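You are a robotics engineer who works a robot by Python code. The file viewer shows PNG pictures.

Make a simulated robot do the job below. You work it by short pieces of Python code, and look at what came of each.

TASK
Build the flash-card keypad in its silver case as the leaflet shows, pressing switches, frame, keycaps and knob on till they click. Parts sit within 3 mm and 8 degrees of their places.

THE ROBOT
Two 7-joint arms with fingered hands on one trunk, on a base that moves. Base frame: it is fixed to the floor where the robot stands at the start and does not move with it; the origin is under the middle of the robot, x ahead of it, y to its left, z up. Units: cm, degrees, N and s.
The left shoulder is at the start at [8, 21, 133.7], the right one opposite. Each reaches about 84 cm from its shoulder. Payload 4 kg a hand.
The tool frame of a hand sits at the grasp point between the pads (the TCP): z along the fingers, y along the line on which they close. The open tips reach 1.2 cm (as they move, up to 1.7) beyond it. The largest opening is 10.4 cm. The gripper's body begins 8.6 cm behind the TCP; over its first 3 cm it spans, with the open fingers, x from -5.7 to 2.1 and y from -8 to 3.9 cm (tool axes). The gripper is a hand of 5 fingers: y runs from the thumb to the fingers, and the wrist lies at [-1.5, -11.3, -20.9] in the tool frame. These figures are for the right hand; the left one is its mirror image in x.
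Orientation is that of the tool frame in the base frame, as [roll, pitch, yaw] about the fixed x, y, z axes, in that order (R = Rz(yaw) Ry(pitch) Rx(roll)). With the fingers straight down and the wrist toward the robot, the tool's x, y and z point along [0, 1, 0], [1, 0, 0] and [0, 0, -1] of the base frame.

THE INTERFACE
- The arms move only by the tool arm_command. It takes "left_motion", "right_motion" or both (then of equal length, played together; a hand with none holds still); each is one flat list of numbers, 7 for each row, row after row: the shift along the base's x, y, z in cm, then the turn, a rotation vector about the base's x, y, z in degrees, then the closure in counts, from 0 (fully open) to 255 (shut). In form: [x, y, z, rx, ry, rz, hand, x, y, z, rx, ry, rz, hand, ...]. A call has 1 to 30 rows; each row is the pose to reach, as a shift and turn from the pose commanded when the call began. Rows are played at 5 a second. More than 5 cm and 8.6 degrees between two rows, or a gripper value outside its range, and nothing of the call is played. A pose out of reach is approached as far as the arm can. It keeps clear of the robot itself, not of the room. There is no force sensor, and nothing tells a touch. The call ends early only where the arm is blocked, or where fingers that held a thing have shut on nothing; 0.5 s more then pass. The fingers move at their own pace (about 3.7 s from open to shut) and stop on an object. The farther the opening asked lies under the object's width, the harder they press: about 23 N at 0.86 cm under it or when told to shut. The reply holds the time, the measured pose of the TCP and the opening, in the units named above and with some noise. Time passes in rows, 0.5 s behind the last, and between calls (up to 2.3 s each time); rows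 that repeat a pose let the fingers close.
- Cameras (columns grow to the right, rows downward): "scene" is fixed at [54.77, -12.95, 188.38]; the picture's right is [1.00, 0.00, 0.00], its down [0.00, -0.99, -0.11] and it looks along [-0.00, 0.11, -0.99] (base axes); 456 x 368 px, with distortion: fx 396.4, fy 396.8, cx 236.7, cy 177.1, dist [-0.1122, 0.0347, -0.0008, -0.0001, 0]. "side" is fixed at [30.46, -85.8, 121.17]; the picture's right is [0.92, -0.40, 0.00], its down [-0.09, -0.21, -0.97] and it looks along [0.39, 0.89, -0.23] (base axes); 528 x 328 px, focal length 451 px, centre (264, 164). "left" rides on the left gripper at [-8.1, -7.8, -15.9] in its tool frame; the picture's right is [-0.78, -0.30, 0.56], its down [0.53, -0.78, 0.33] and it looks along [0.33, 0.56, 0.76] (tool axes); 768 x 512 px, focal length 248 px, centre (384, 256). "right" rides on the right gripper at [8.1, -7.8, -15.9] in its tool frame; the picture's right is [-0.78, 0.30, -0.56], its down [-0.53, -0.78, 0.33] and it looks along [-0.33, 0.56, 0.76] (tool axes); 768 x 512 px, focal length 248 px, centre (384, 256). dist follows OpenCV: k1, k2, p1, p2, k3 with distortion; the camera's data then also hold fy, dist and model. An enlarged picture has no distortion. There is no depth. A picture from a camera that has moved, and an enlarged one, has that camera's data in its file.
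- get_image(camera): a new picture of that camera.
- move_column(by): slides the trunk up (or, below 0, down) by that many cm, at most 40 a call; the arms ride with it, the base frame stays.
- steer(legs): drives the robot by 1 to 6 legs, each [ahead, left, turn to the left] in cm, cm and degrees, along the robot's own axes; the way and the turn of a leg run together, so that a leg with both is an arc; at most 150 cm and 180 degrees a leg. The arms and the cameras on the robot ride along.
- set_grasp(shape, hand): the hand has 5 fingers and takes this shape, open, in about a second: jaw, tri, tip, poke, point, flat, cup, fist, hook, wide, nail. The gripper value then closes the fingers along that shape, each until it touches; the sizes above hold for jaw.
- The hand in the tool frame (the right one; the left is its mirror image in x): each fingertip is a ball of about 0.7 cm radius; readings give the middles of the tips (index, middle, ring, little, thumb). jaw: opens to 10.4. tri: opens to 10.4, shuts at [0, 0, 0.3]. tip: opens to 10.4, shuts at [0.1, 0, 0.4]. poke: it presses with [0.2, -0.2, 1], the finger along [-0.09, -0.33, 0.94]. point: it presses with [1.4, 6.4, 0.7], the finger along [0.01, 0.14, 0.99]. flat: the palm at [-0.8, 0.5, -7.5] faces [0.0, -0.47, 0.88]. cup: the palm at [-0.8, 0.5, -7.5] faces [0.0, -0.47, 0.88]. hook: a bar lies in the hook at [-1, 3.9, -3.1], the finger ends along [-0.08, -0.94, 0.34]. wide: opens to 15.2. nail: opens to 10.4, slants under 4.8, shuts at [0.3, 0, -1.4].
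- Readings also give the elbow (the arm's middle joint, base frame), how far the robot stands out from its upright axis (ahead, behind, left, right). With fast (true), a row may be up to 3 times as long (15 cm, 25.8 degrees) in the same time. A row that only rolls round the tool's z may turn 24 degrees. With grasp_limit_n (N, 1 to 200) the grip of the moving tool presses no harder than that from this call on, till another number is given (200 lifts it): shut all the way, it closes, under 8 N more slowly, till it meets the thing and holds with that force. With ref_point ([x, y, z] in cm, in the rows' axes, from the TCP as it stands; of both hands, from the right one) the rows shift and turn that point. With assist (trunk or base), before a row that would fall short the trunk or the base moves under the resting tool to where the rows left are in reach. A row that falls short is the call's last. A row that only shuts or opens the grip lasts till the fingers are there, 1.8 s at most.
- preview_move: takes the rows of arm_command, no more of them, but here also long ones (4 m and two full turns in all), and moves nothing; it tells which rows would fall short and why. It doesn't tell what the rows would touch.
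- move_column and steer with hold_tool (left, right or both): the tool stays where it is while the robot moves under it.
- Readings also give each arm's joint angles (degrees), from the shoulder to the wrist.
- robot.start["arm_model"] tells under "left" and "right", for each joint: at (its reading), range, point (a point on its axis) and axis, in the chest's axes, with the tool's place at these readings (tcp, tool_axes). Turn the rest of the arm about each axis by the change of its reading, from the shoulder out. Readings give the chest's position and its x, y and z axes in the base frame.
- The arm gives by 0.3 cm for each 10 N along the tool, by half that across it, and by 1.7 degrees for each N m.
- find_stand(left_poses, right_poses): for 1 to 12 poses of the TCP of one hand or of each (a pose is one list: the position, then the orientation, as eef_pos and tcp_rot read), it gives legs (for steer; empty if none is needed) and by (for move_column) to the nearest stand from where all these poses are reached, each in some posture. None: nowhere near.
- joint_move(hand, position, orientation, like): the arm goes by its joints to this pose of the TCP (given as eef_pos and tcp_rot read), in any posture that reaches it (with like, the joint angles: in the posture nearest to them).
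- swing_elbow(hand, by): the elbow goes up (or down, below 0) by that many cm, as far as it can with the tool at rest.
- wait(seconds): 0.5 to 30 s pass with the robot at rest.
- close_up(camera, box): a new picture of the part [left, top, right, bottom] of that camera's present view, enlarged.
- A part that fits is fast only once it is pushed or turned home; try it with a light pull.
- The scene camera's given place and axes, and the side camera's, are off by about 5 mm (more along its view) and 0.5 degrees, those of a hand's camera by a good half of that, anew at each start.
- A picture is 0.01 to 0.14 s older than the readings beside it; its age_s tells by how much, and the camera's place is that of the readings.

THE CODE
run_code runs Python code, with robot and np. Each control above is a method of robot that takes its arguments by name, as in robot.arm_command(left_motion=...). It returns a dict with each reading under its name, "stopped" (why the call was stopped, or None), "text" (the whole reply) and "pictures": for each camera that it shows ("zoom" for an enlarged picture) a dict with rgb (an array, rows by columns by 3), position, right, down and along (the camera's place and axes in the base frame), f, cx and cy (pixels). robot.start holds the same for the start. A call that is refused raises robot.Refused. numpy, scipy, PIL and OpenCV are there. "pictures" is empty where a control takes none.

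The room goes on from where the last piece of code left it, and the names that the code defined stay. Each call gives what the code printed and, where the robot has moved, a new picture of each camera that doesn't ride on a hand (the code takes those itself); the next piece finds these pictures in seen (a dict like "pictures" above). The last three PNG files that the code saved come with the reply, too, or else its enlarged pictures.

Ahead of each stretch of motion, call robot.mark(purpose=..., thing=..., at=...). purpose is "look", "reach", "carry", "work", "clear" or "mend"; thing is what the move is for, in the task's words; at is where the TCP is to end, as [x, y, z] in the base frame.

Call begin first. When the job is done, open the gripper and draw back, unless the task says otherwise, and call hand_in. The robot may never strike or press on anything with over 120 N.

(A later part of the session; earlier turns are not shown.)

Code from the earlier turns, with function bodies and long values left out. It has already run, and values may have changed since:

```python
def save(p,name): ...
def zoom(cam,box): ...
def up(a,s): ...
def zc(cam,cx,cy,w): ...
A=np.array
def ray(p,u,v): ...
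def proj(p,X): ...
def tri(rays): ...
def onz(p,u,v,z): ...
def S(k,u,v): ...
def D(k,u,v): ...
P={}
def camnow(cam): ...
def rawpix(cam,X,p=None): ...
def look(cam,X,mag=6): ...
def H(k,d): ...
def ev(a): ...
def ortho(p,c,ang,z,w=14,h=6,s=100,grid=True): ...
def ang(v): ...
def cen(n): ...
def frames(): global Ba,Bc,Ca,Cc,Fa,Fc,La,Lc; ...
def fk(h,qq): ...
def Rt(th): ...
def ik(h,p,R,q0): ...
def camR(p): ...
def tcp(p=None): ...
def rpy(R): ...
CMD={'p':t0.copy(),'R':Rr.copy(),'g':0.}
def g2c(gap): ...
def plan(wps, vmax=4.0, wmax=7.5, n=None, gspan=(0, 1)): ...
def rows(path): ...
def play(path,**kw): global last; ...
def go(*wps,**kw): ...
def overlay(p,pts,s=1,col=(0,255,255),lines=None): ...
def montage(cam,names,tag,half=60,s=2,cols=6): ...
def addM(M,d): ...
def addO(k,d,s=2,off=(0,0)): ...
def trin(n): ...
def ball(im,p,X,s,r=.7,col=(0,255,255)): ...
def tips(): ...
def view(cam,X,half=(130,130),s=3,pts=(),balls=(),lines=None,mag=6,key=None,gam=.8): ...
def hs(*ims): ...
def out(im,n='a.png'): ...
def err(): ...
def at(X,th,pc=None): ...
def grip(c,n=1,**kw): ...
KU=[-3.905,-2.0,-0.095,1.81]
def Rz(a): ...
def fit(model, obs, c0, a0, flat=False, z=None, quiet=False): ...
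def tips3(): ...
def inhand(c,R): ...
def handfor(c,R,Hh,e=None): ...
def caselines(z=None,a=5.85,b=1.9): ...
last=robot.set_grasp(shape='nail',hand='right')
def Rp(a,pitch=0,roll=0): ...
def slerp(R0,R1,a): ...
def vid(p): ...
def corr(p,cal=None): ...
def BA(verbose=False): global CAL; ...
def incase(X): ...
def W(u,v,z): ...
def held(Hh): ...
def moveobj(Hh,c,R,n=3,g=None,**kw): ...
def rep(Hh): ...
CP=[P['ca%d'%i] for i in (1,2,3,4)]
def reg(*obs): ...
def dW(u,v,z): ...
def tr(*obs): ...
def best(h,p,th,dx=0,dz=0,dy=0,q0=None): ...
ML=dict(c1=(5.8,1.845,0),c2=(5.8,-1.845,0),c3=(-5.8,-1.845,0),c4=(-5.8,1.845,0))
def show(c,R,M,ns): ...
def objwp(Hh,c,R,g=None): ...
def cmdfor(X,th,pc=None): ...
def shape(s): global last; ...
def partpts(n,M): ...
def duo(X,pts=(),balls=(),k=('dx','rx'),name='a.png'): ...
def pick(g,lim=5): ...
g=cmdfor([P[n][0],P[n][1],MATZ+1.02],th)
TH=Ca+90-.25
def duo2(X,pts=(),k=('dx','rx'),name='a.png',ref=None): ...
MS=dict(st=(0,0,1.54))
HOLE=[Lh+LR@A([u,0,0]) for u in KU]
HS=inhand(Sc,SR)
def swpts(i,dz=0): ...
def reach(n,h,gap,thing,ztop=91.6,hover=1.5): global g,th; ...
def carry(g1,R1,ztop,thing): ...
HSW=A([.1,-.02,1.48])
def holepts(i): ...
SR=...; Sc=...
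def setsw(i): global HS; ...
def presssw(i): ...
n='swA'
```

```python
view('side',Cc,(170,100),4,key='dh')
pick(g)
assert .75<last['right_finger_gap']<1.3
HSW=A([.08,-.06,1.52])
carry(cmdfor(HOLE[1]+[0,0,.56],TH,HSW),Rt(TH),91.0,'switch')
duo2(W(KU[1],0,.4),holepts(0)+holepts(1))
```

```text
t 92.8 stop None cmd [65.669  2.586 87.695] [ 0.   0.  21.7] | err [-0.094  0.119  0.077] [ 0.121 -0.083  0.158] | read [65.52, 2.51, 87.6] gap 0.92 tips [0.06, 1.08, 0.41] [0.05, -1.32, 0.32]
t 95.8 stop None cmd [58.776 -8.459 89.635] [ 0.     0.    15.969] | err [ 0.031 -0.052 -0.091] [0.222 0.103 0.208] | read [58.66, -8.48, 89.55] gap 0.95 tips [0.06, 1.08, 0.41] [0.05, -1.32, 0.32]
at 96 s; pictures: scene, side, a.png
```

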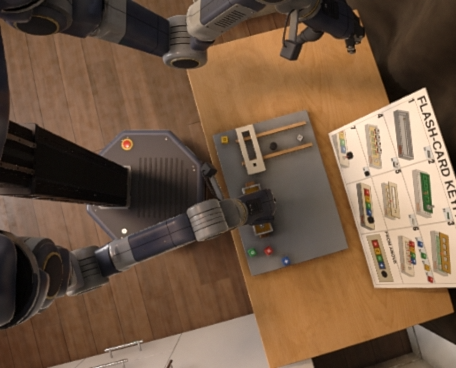

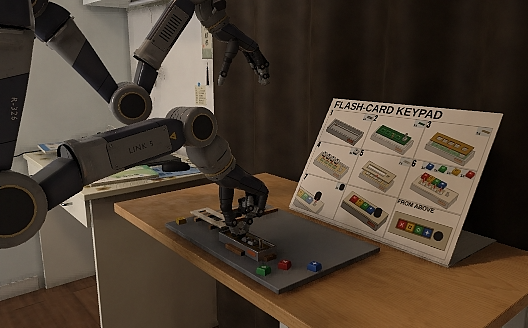

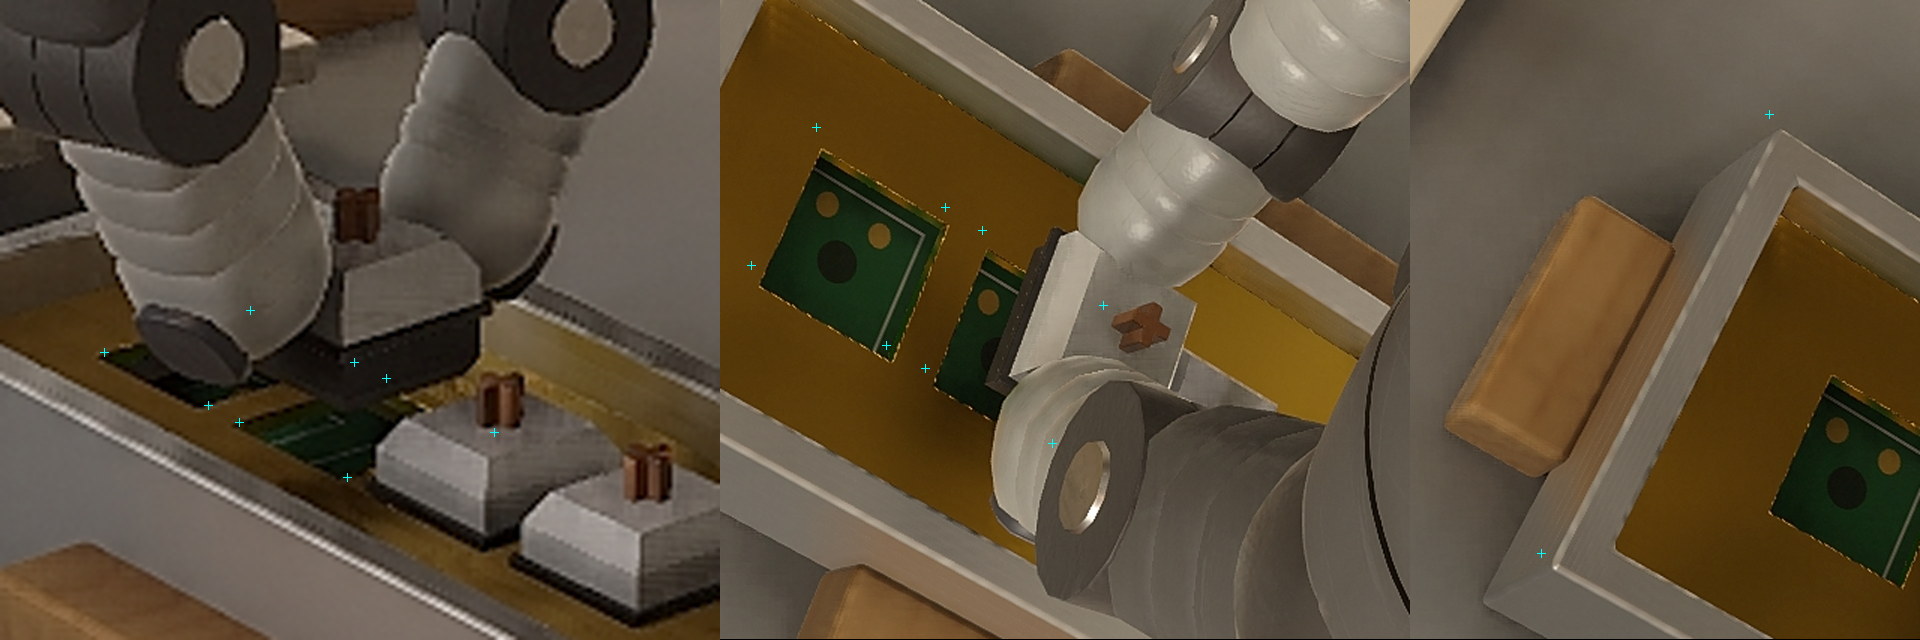

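```python
Lh,LR=fit(ML,[('dh',4,0,dict(c0_=(264,314),d0_=(404,271),a0_=(512,323),b0_=(371,367),c1_=(404,383),d1_=(541,338),b1_=(508,437),c4_=(878,622),b4_=(995,680),a4_=(1133,632)))],W(0,0,-.51),Ca,flat=True,z=Cc[2]-.52)
show(Lh,LR,ML,[])
for k,m in ML.items():
    if k.endswith('_'): P[k]=Lh+LR@A(m)
HOLE=[Lh+LR@A([u,0,0]) for u in KU]
reg(('rx',1.5,720,dict(d0_=(822,148),a0_=(949,225),b0_=(893,363),c0_=(758,286),c1_=(932,386),d1_=(987,248))))
Sc,SR=fit(MS,[('dx',4,0,dict(t0=(450,237),s0=(482,270),b0=(482,300),b3=(345,347),t3=(348,273),st=(357,192))),('rx',1.5,720,dict(t1=(1102,249),s1=(1076,231),t0=(1198,304),t2=(1064,353),s2=(1025,368),b2=(1010,374),st=(1151,322)))],W(KU[1],0,0),Ca)
setsw(1)
```

```text
fit [ 59.21  -10.262  87.565   0.     -0.    -73.656] sd [0.014 0.027 0.005 0.001 0.001 0.186] res [-0.4 -0.2  0.8 -0.2  0.2 -0.2 -0.9 -0.2 -1.2 -0.2  0.9  0.  -0.1  0.1  0.2  0.1 -0.2  0.2  0.8  0.2]
centre [ 0.001 -0.049 -0.52 ] [ 0.    -0.     0.124]
reg [-0.087 -0.089 -0.041  0.049 -0.046  0.014] [-0.4 -0.7  0.6 -0.1 -0.   0.6 -0.5  0.1 -0.1  0.3  0.1 -0.4]
fit [ 58.659  -8.492  88.111   0.419  -1.577 -73.728] sd [0.02  0.031 0.013 0.88  1.344 0.669] res [ 0.7  0.5  0.6 -0.1  1.  -0.1 -0.3 -0.9 -0.4 -0.5  0.4 -0.1 -0.2 -0.1  0.6 -1.1 -1.2  0.6 -0.9  1.  -0.4  0.5 -0.3  0.2  1.2 -0.3]
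centre [-1.852 -0.084  0.026] [ 0.419 -1.577  0.052]
[-1.999 -0.053 -0.52 ]
[ 0.062 -0.131  1.433]
t 98.1 stop None cmd [58.779 -8.334 89.337] [ 0.299 -1.102 15.926] | err [-0.103 -0.055  0.106] [ 0.266  0.157 -0.253] | read [58.57, -8.47, 89.26] gap 1.84 tips [0.03, 1.46, 0.42] [-0.06, -1.75, 0.29]
at 98 s; pictures: scene, side, a.png
```

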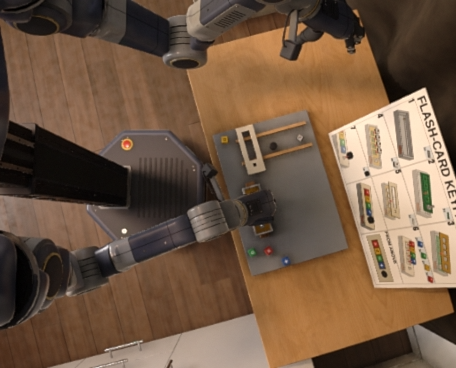

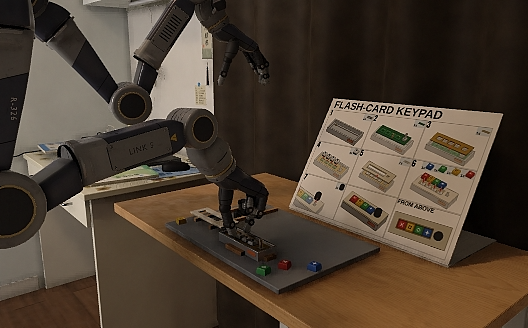

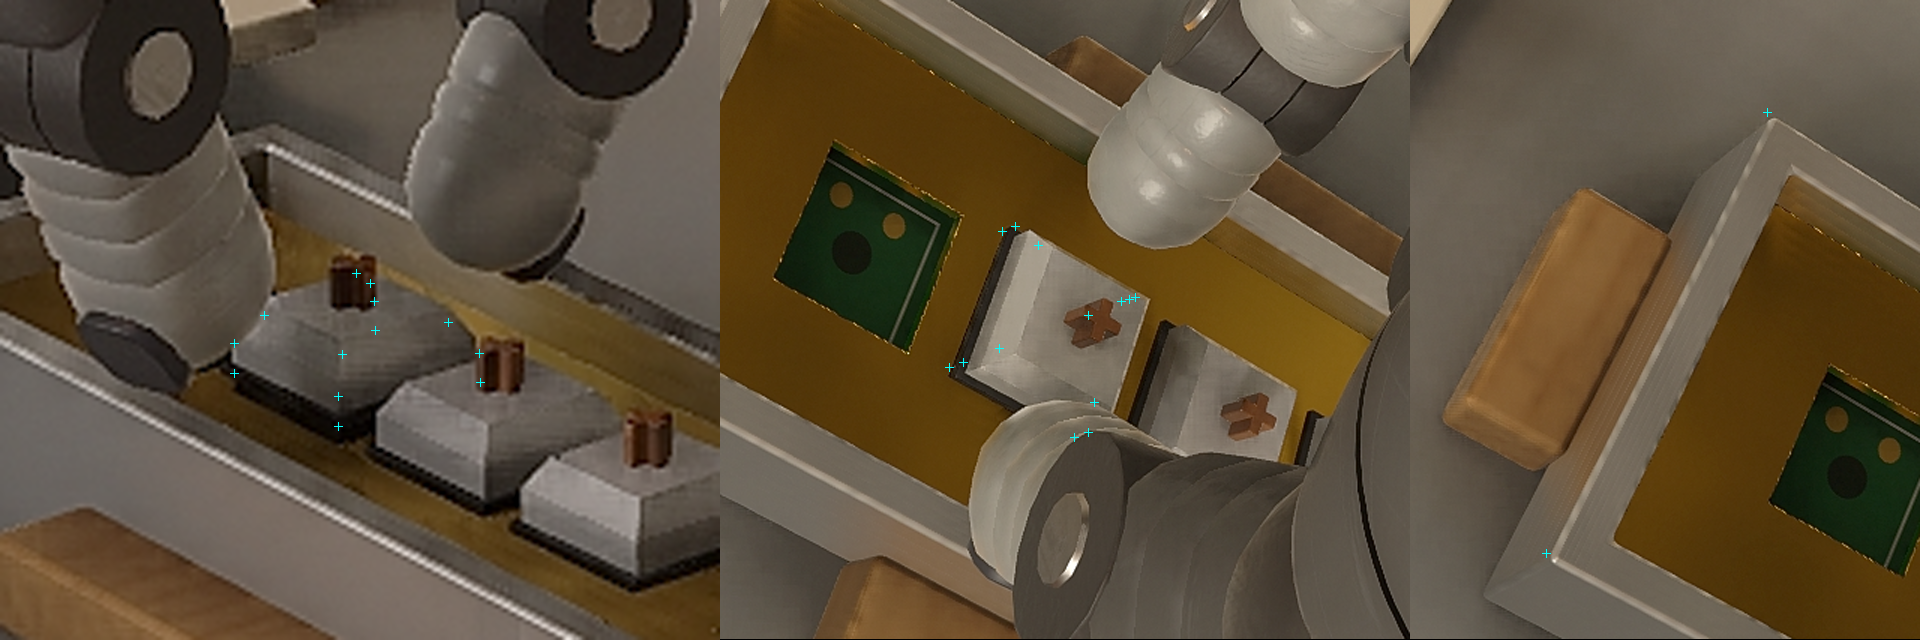

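```python
presssw(1)
n='swB';reach(n,1.02,2.0,'switch',ztop=91)
out(view('side',Cc,(170,100),4,key='dh',pts=[swpts(i,.05)[j] for i in(1,2,3) for j in(0,12)]+holepts(0)),'b.png')
duo(P[n],partpts(n,MS),tips())
```

```text
t 100.3 stop None cmd [58.628 -8.431 88.6  ] [ 0.     0.    15.969] | err [0.012 0.085 0.662] [-0.631 -0.107  0.343] | read [58.55, -8.24, 89.23] gap 0.01 tips [0.12, 0.51, 0.46] [-0.11, -0.39, 0.21]
t 103.5 stop None cmd [70.382  8.478 89.195] [ 0.   0.  55.3] | err [0.061 0.313 0.062] [ 0.275 -0.041  0.134] | read [70.33, 8.43, 89.06] gap 1.84 tips [-0.06, 1.58, 0.39] [0.04, -1.76, 0.29]
at 104 s; pictures: scene, side, b.png, a.png
```

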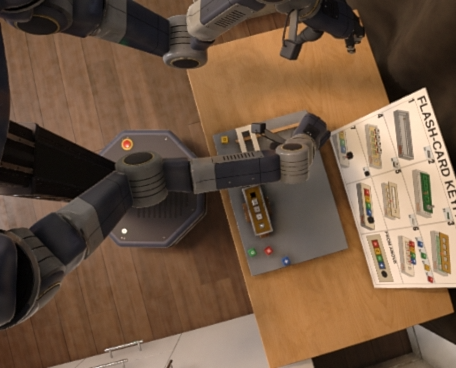

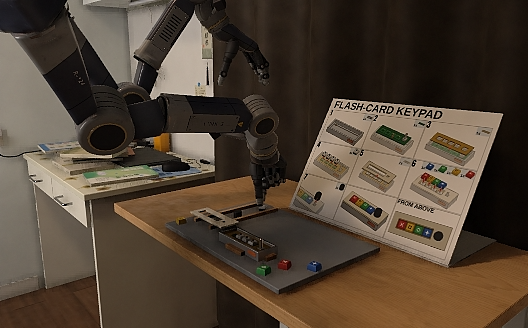

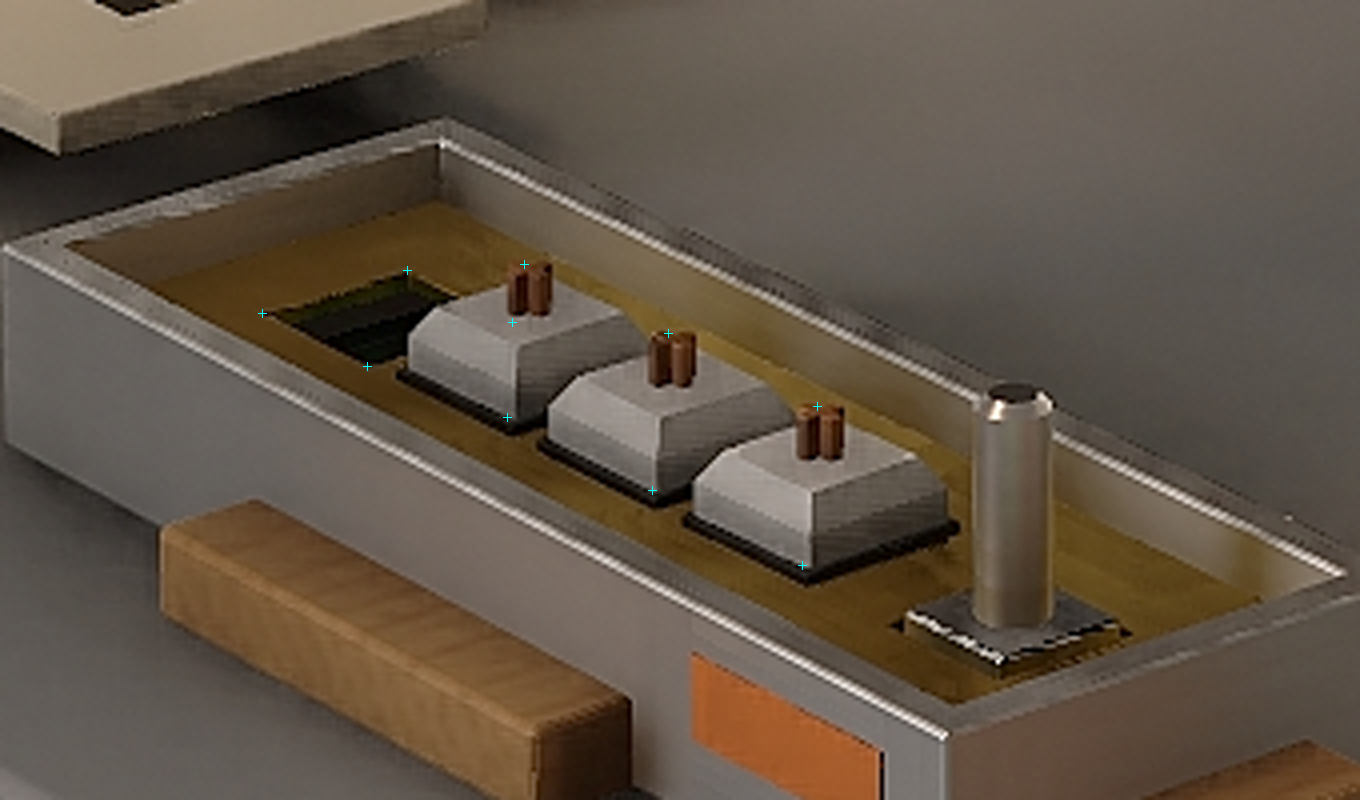

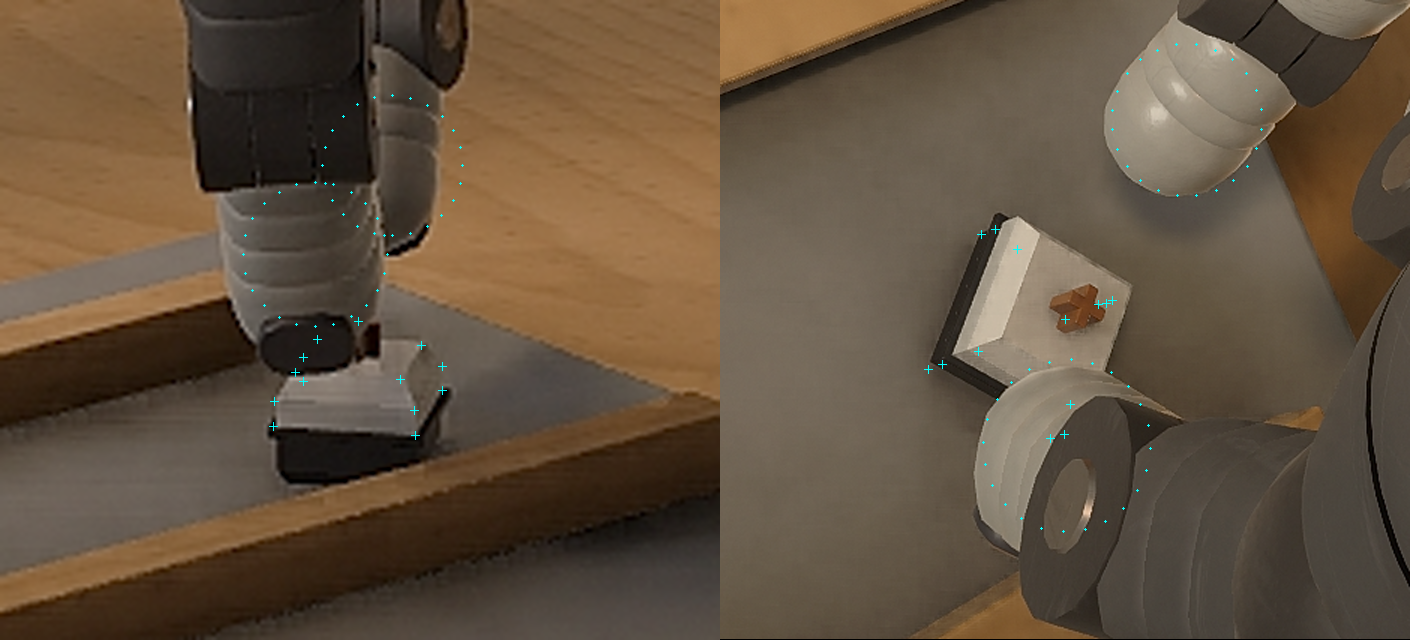

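```python
g2=g+CMD['R']@A([-.26,.05,0]);R=CMD['R'];c=CMD['g']
play([(g2+[0,0,1.0],R,c),(g2+[0,0,.3],R,c),(g2,R,c),(g2,R,255.),(g2,R,255.)],grasp_limit_n=5)
duo(P[n],partpts(n,MS))
```

```text
t 105.7 stop None cmd [70.624  8.371 87.695] [ 0.   0.  55.3] | err [-0.065  0.187  0.019] [ 0.184 -0.075  0.14 ] | read [70.49, 8.33, 87.72] gap 0.64 tips [0.03, 1.13, 0.38] [-0.04, -1.28, 0.26]
at 106 s; pictures: scene, side, a.png
```

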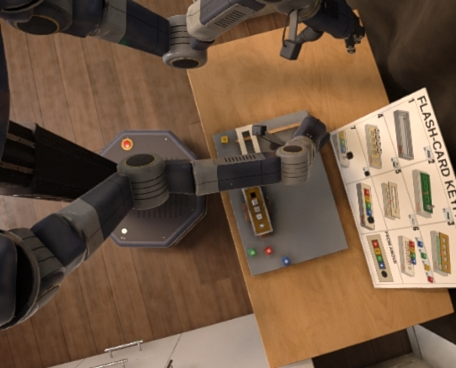

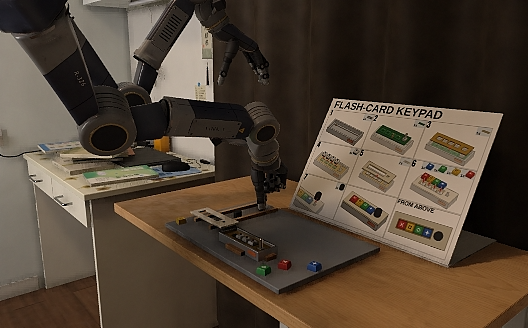

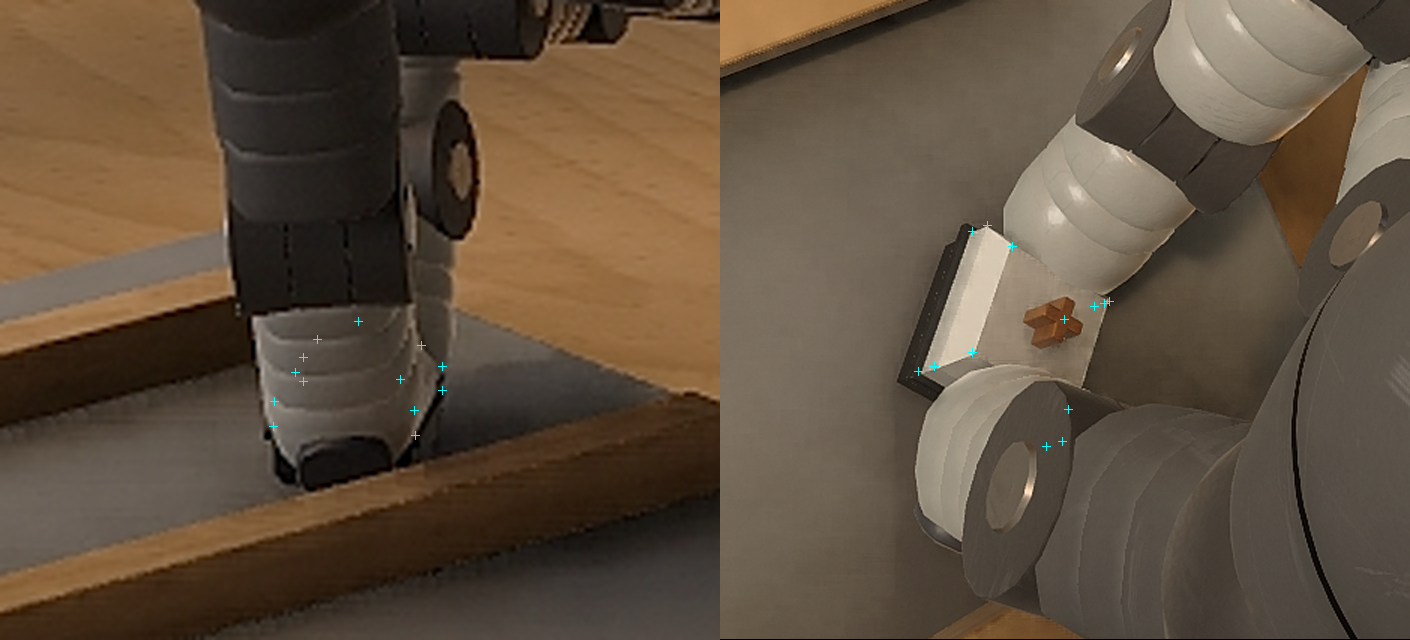

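```python
Lh,LR=fit(ML,[('dh',4,0,dict(c0_=(267,315),d0_=(407,272),b0_=(373,368),c4_=(884,624),b4_=(999,682),a4_=(1138,634)))],W(0,0,-.51),Ca,flat=True,z=Cc[2]-.52)
show(Lh,LR,ML,[])
for k,m in ML.items():
    if k.endswith('_'): P[k]=Lh+LR@A(m)
HOLE=[Lh+LR@A([u,0,0]) for u in KU]
HSW=A([.1,-.06,1.5])
carry(cmdfor(HOLE[0]+[0,0,.57],TH,HSW),Rt(TH),91.0,'switch')
duo2(W(KU[0],0,.4),holepts(0))
```

```text
fit [ 59.226 -10.3    87.565   0.     -0.    -73.596] sd [0.017 0.033 0.005 0.001 0.001 0.205] res [-0.4 -0.1  0.7 -0.1 -0.6 -0.  -0.2 -0.  -0.1  0.1  0.6  0. ]
centre [ 0.043 -0.045 -0.52 ] [ 0.    -0.     0.185]
t 109.6 stop None cmd [58.178 -6.684 89.615] [ 0.     0.    15.969] | err [-0.013 -0.079  0.073] [ 0.059 -0.029  0.266] | read [58.0, -6.81, 89.54] gap 0.65 tips [0.03, 1.13, 0.38] [-0.04, -1.28, 0.26]
at 110 s; pictures: scene, side, a.png
```

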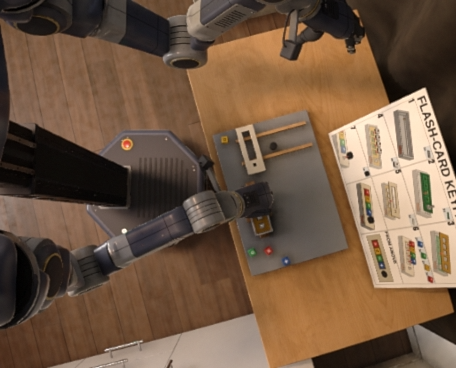

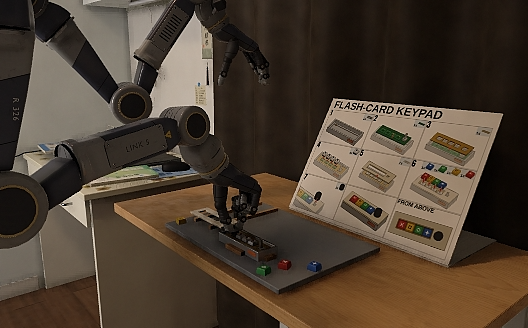

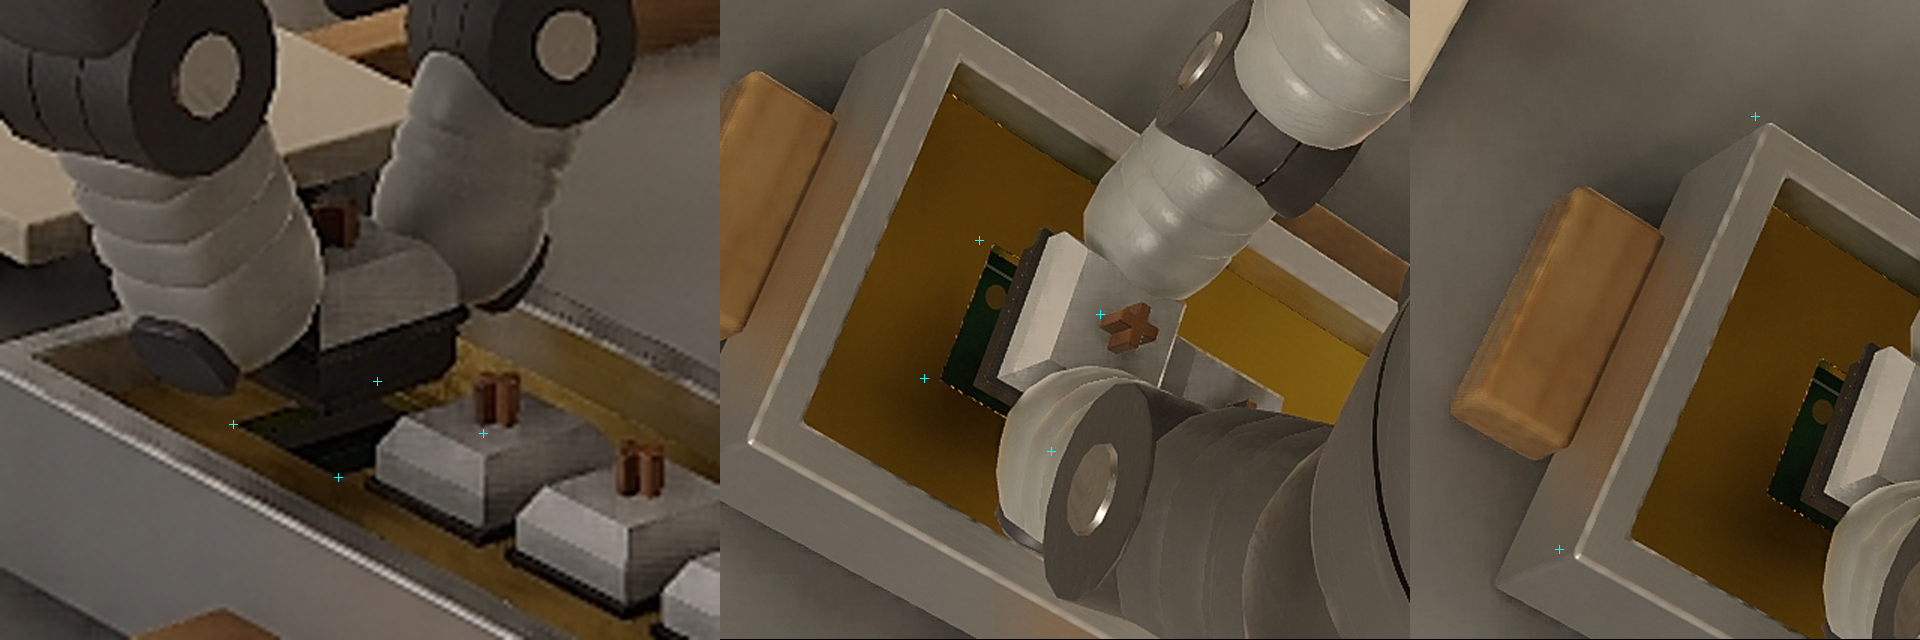

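```python
reg(('rx',1.5,720,dict(d0_=(993,243),c0_=(939,380))))
Sc,SR=fit(MS,[('dx',4,0,dict(t0=(425,243),s0=(458,277),b0=(459,306),b3=(321,351),st=(335,202))),('rx',1.5,720,dict(t1=(1089,251),s1=(1064,232),t0=(1187,303),t2=(1050,358),s2=(1013,371),b2=(998,377),st=(1141,324)))],W(KU[0],0,0),Ca)
setsw(0)
```

```text
reg [-0.104 -0.015 -0.011  0.008 -0.059  0.012] [ 0.  -0.2 -0.4  0.1]
fit [ 57.97   -6.622  88.078   0.84   -0.895 -72.852] sd [0.021 0.033 0.014 0.955 1.407 0.706] res [ 1.   0.4  0.6 -0.6  0.8 -0.5  0.3 -0.6  0.3 -0.9 -0.   0.   0.4 -0.5 -1.9  1.5  0.   0.  -0.3  0.5 -0.2  0.1  0.2 -0.2]
centre [-3.84  -0.223 -0.007] [ 0.84  -0.895  0.929]
[-3.862 -0.057 -0.52 ]
[ 0.189 -0.146  1.61 ]
t 112.1 stop None cmd [58.35  -6.631 89.348] [ 0.599 -0.616 15.312] | err [-0.113  0.01   0.076] [0.369 0.148 0.103] | read [58.21, -6.69, 89.32] gap 2.04 tips [-0.04, 1.67, 0.42] [-0.01, -2.02, 0.3]
at 112 s; pictures: scene, side, a.png
```

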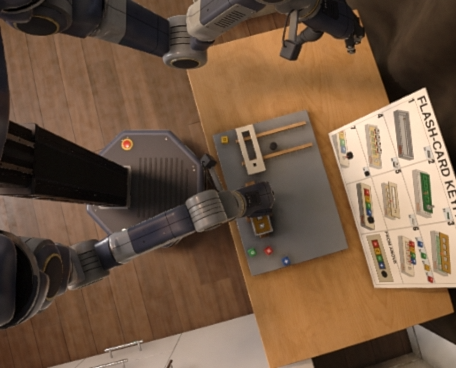

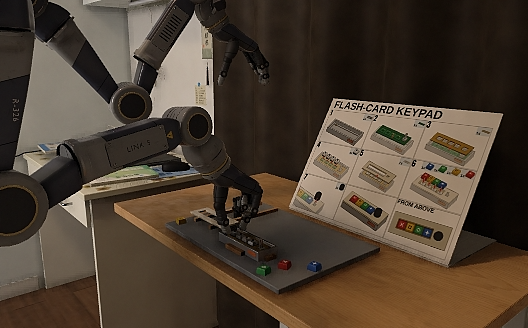

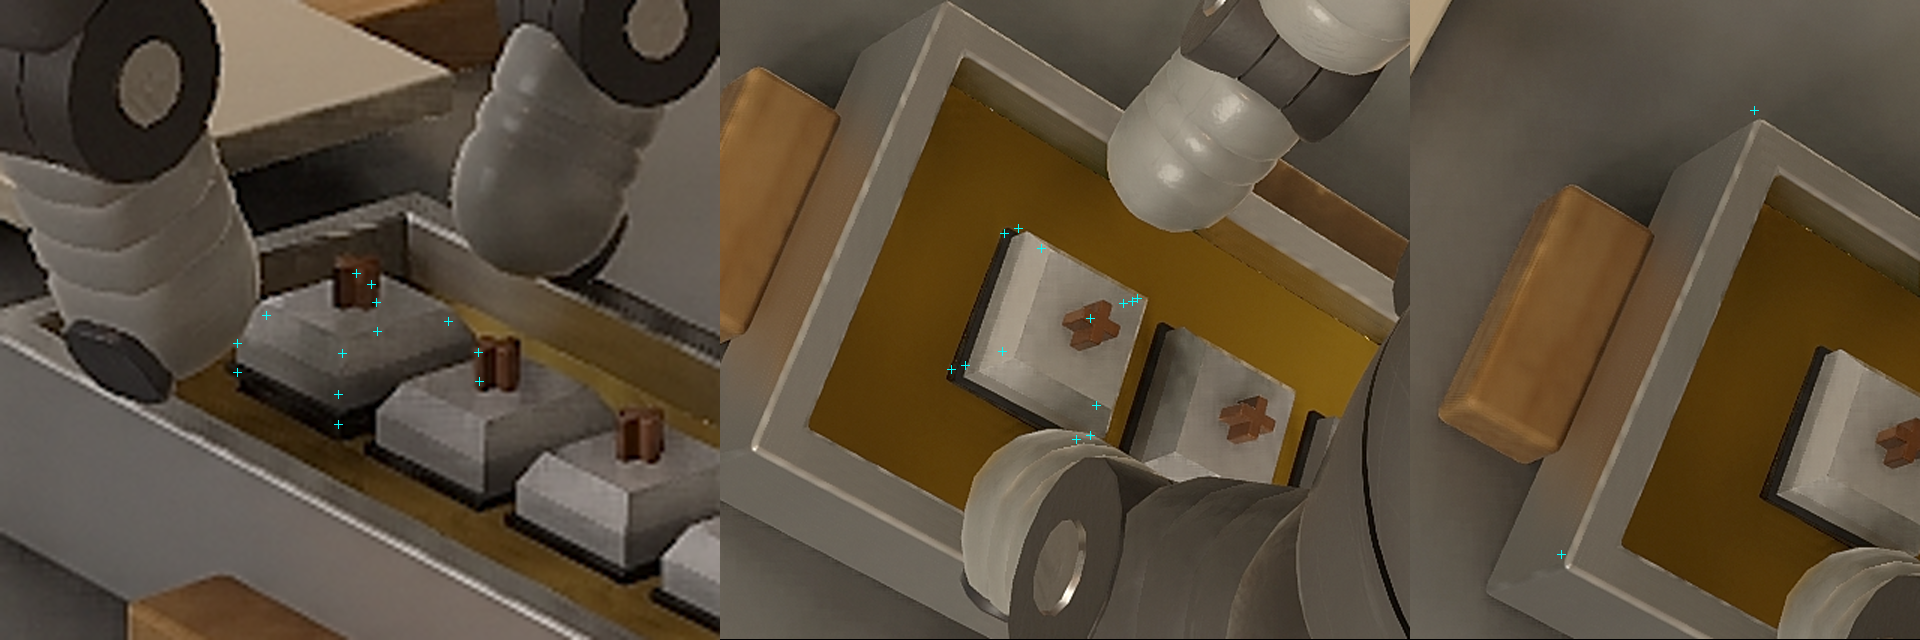

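```python
presssw(0)
robot.mark(purpose='clear',thing='switch',at=list(CMD['p']+[0,0,2.2]))
go((CMD['p']+[0,0,2.2],None,None),n=3)
th=Fa+90-.2;X=Fc+.35*ev(Fa);X[2]=Fc[2]-.14;g=cmdfor(X,th,[0.03,-.06,.36])
robot.mark(purpose='reach',thing='frame',at=list(g));shape('tri')
go((g+[.2,-1,2.7],th,g2c(5.7)),(g+[0,0,1.3],th,g2c(5.6)),vmax=1.7)
out(view('side',Cc,(190,100),3.6,key='dh',pts=[swpts(i,.05)[j] for i in(0,1,2,3) for j in(0,12)]),'b.png')
FP=[P['fr%d'%i] for i in(1,2,3,4)];T=tips3();print(last['right_fingertips'])
out(hs(view('side',Fc+[0,0,.5],(160,110),3,pts=FP,balls=T),view('right',Fc,(330,236),1.4,mag=4,pts=FP+[X],balls=T)))
```

```text
t 114.3 stop None cmd [58.104 -6.643 88.6  ] [ 0.     0.    15.969] | err [0.035 0.153 0.824] [-0.448 -0.196 -0.026] | read [58.06, -6.55, 89.27] gap 0.0 tips [0.18, 0.52, 0.42] [-0.08, -0.45, 0.32]
t 115.3 stop None cmd [58.104 -6.643 90.8  ] [ 0.     0.    15.969] | err [-0.054  0.082  0.015] [ 0.161 -0.093 -0.074] | read [58.0, -6.83, 90.75] gap 0.0 tips [0.18, 0.52, 0.42] [-0.17, -0.4, 0.35]
[[0.8, 5.62, 0.41], [-0.85, 5.44, 0.41], [-2.46, -0.78, -5.63], [-3.73, -0.69, -6.26], [0.02, -5.69, 0.2]] 9.67
t 119.4 stop None cmd [57.522  4.816 89.182] [ 0.     0.    15.947] | err [ 0.101 -0.071  0.053] [ 0.182 -0.076  0.027] | read [57.65, 4.52, 89.18] gap 5.63 tips [0.94, 3.47, 0.37] [0.06, -3.6, 0.29]
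[[0.94, 3.47, 0.37], [-0.96, 3.51, 0.39], [-2.49, -0.64, -5.41], [-3.68, -0.74, -6.1], [0.06, -3.6, 0.29]]
at 119 s; pictures: scene, side, b.png, a.png
```

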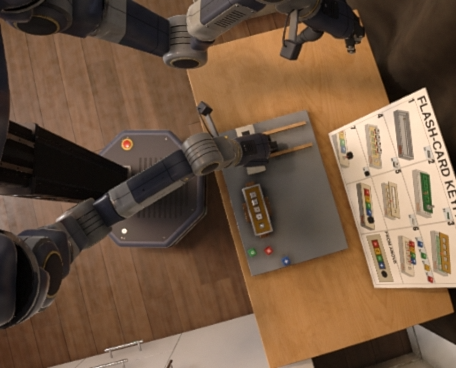

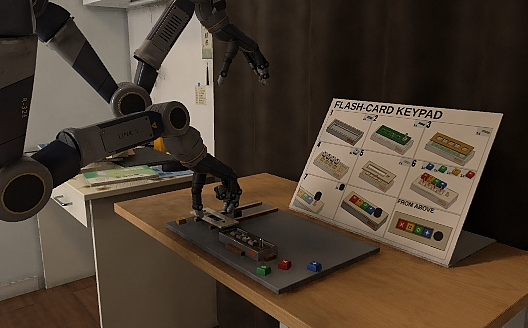

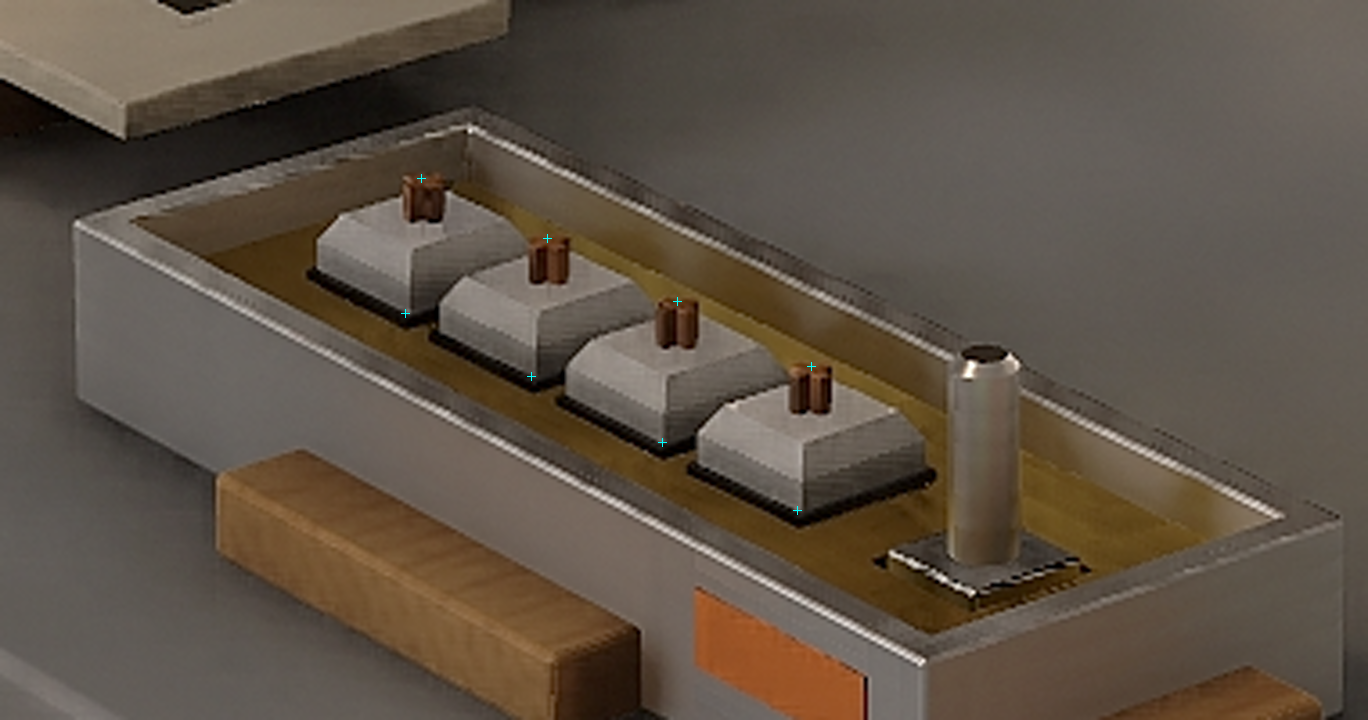

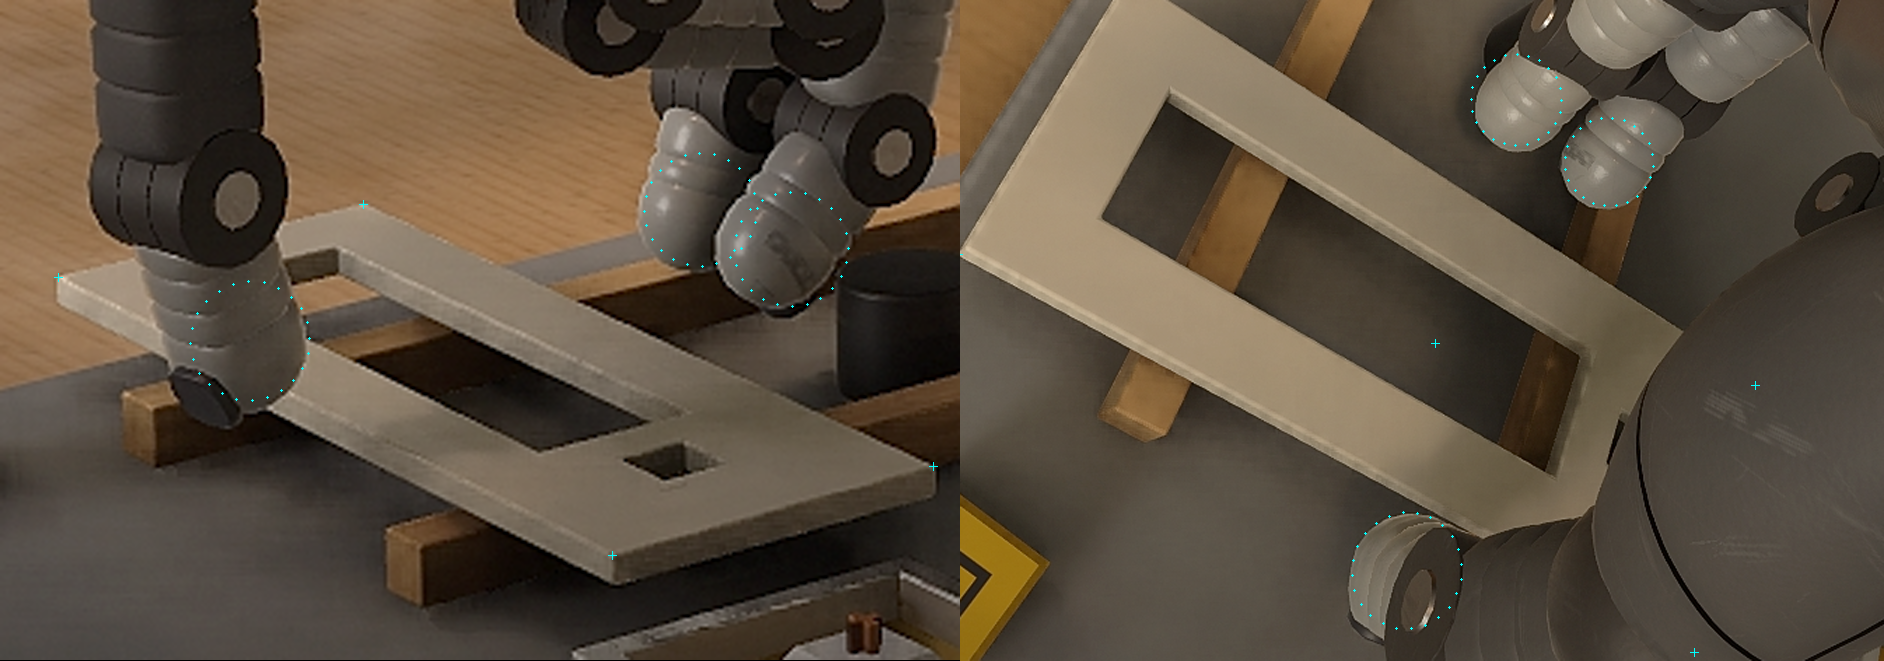

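```python
MC={'ca%d'%i:incase(P['ca%d'%i]) for i in(1,2,3,4)};MC['shaftC']=incase(P['shaftC'])
c,R=fit(MC,[('dh',3.6,0,dict(ca1=(73,222),ca2=(473,107),ca3=(1344,518),ca4=(923,660),shaftC=(985,354)))],Cc,Ca,flat=True,z=Cc[2]);show(c,R,MC,[])
pick(g,6);print(last['right_fingertips'])
assert 3.8<last['right_finger_gap']<4.7
robot.mark(purpose='carry',thing='frame',at=list(W(.35,0,.6)))
go((CMD['p']+[0,0,1.2],None,None),n=3)
out(hs(view('side',Fc+[0,0,1.3],(160,110),3,key='dx'),view('right',Fc+dW(-1,0,1.2),(330,256),1.4,mag=3.8,key='rx')))
```

```text
fit [ 59.212 -10.327  88.085   0.     -0.    -73.645] sd [0.019 0.035 0.005 0.001 0.001 0.163] res [-0.2 -0.2  0.3 -0.  -0.1  0.1  0.7 -0.3 -0.7  0.5]
centre [ 0.065 -0.065  0.   ] [ 0.    -0.     0.136]
t 121.8 stop None cmd [57.522  4.816 87.882] [ 0.     0.    15.947] | err [-0.092  0.002  0.014] [ 0.185 -0.135 -0.053] | read [57.38, 4.74, 87.74] gap 4.1 tips [0.77, 2.77, 0.43] [-0.02, -2.97, 0.33]
[[0.77, 2.77, 0.43], [-0.89, 2.86, 0.43], [-2.54, -0.7, -6.11], [-3.6, -0.83, -6.71], [-0.02, -2.97, 0.33]]
t 122.9 stop None cmd [57.522  4.816 89.082] [ 0.     0.    15.947] | err [0.092 0.082 0.028] [ 0.145 -0.142 -0.018] | read [57.41, 4.72, 89.06] gap 4.11 tips [1.02, 2.68, 0.42] [0.0, -3.03, 0.26]
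at 123 s; pictures: scene, side, a.png
```

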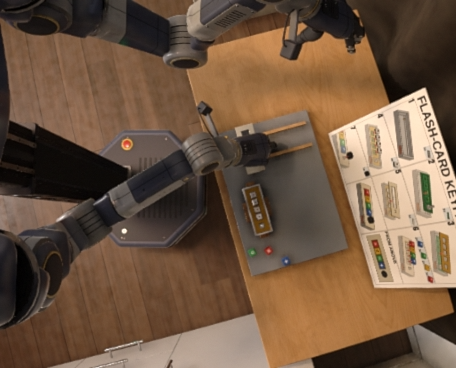

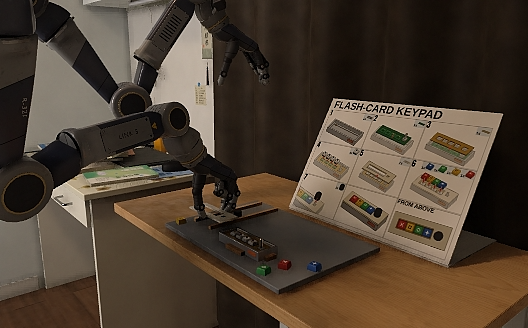

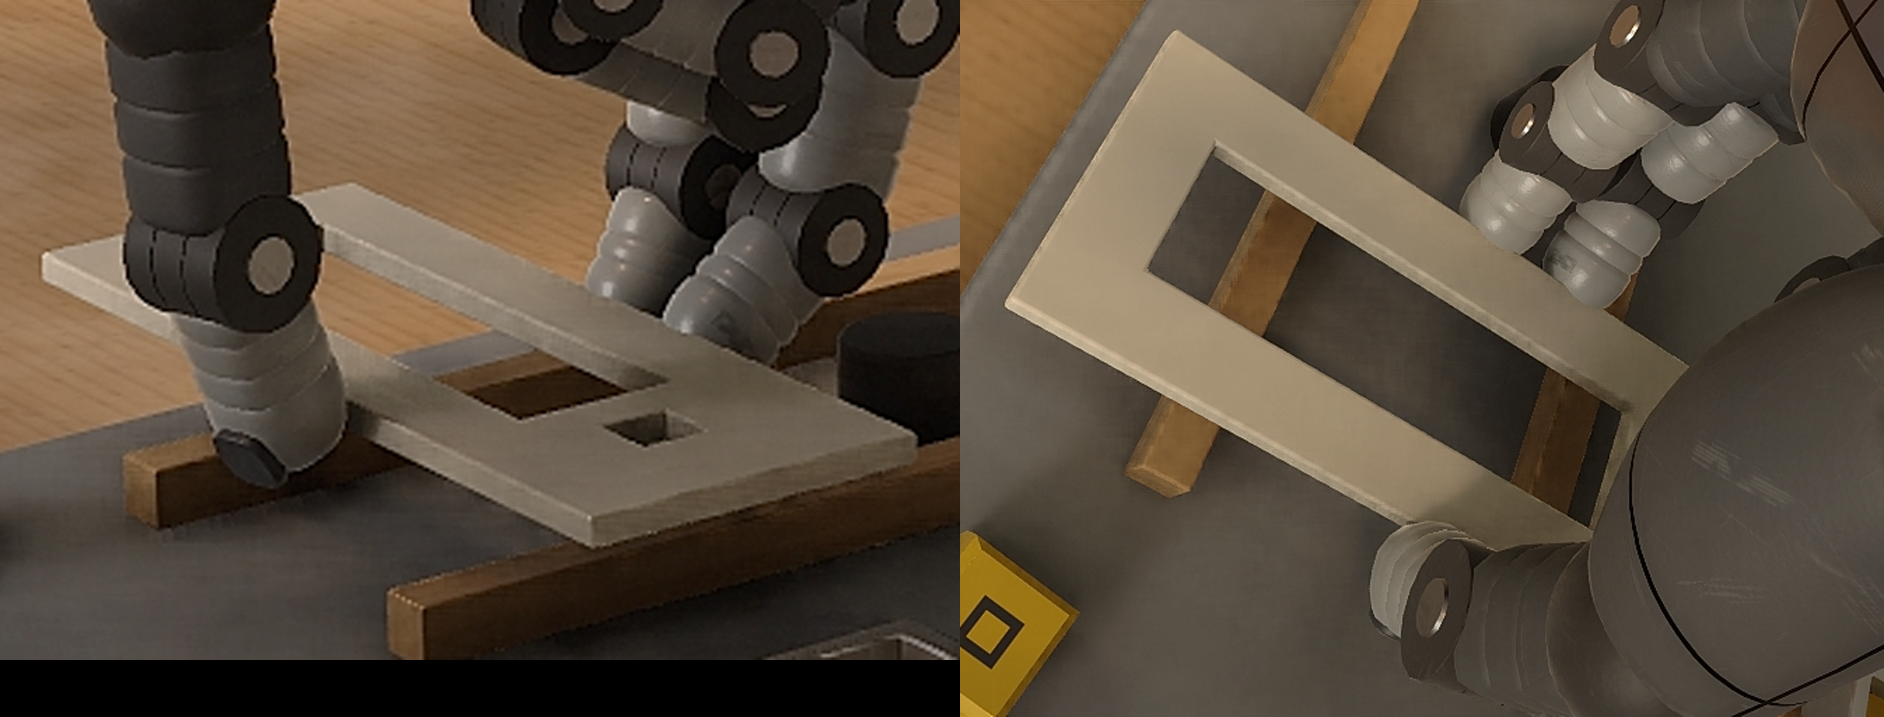

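```python
def setcase(c,R):
    global Cc,Ca,CP
    Cc=c;Ca=ang(R[:,0])
    for k,m in MC.items(): P[k]=c+R@m
    CP=[P['ca%d'%i] for i in (1,2,3,4)]
setcase(c,R)
MF=dict(f1=(-6.215,-2.275,0),f2=(-6.215,2.275,0),f3=(6.215,2.275,0),f4=(6.215,-2.275,0),w1=(-4.99,-1.07,0),w2=(-4.99,1.07,0),w3=(2.9,1.07,0),w4=(2.9,-1.07,0),h1=(3.68,-.47,0),h2=(3.68,.47,0),h3=(4.62,.47,0),h4=(4.62,-.47,0))
reg(('rx',1.4,960,dict(yel=(989,633))))
Fh,FR=fit(MF,[('dx',3,0,dict(f1=(42,254),f2=(352,181),f3=(917,436),f4=(591,518),w4=(520,419),h1=(602,427),h3=(708,429))),('rx',1.4,960,dict(f1=(1006,302),f2=(1176,29),w1=(1145,269),w2=(1215,139)))],Fc+[0,0,1.2],Fa)
HF=inhand(Fh,FR);print(HF[0])
p1,R1,_=objwp(HF,W(0,0,2.35),Rp(Ca));p=CMD['p']
go((p+dW(1.2,0,1.5),slerp(CMD['R'],R1,.5),None),(p1+dW(-1,0,.35),R1,None),(p1,R1,None),vmax=1.6)
c,R=rep(HF);pts=[c+R@A(m) for m in MF.values()]
def frview():
    out(view('side',Cc+[0,0,.7],(200,140),3.2,key='dx',pts=pts));out(view('right',W(-3,0,.8),(384,256),1.7,mag=4.3,key='rx',pts=CP+pts),'b.png')
frview()
```

```text
reg [-0.057  0.079 -0.052 -0.043 -0.034 -0.004] [-0.2  0.3]
fit [ 57.187   5.264  88.869   0.172  -0.274 -74.141] sd [0.012 0.014 0.015 0.424 0.164 0.133] res [-0.2 -0.2 -0.6  0.2 -0.8 -1.2  0.1  0.3  0.2  0.6 -0.8 -0.   0.9  0.4  2.2 -1.1  0.  -0.2 -1.  -0.1 -0.8  1.2]
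[ 0.468 -0.31   0.243]
t 126.4 stop None cmd [ 59.552 -10.772  90.645] [ 0.172 -0.274 16.442] | err [-0.026  0.051  0.044] [-0.03   0.197  0.062] | read [59.45, -10.96, 90.66] gap 4.11 tips [1.02, 2.68, 0.42] [0.0, -3.03, 0.26]
held [-0.002 -0.122  2.363] [ 0.175 -0.339  0.08 ]
at 126 s; pictures: scene, side, a.png, b.png
```

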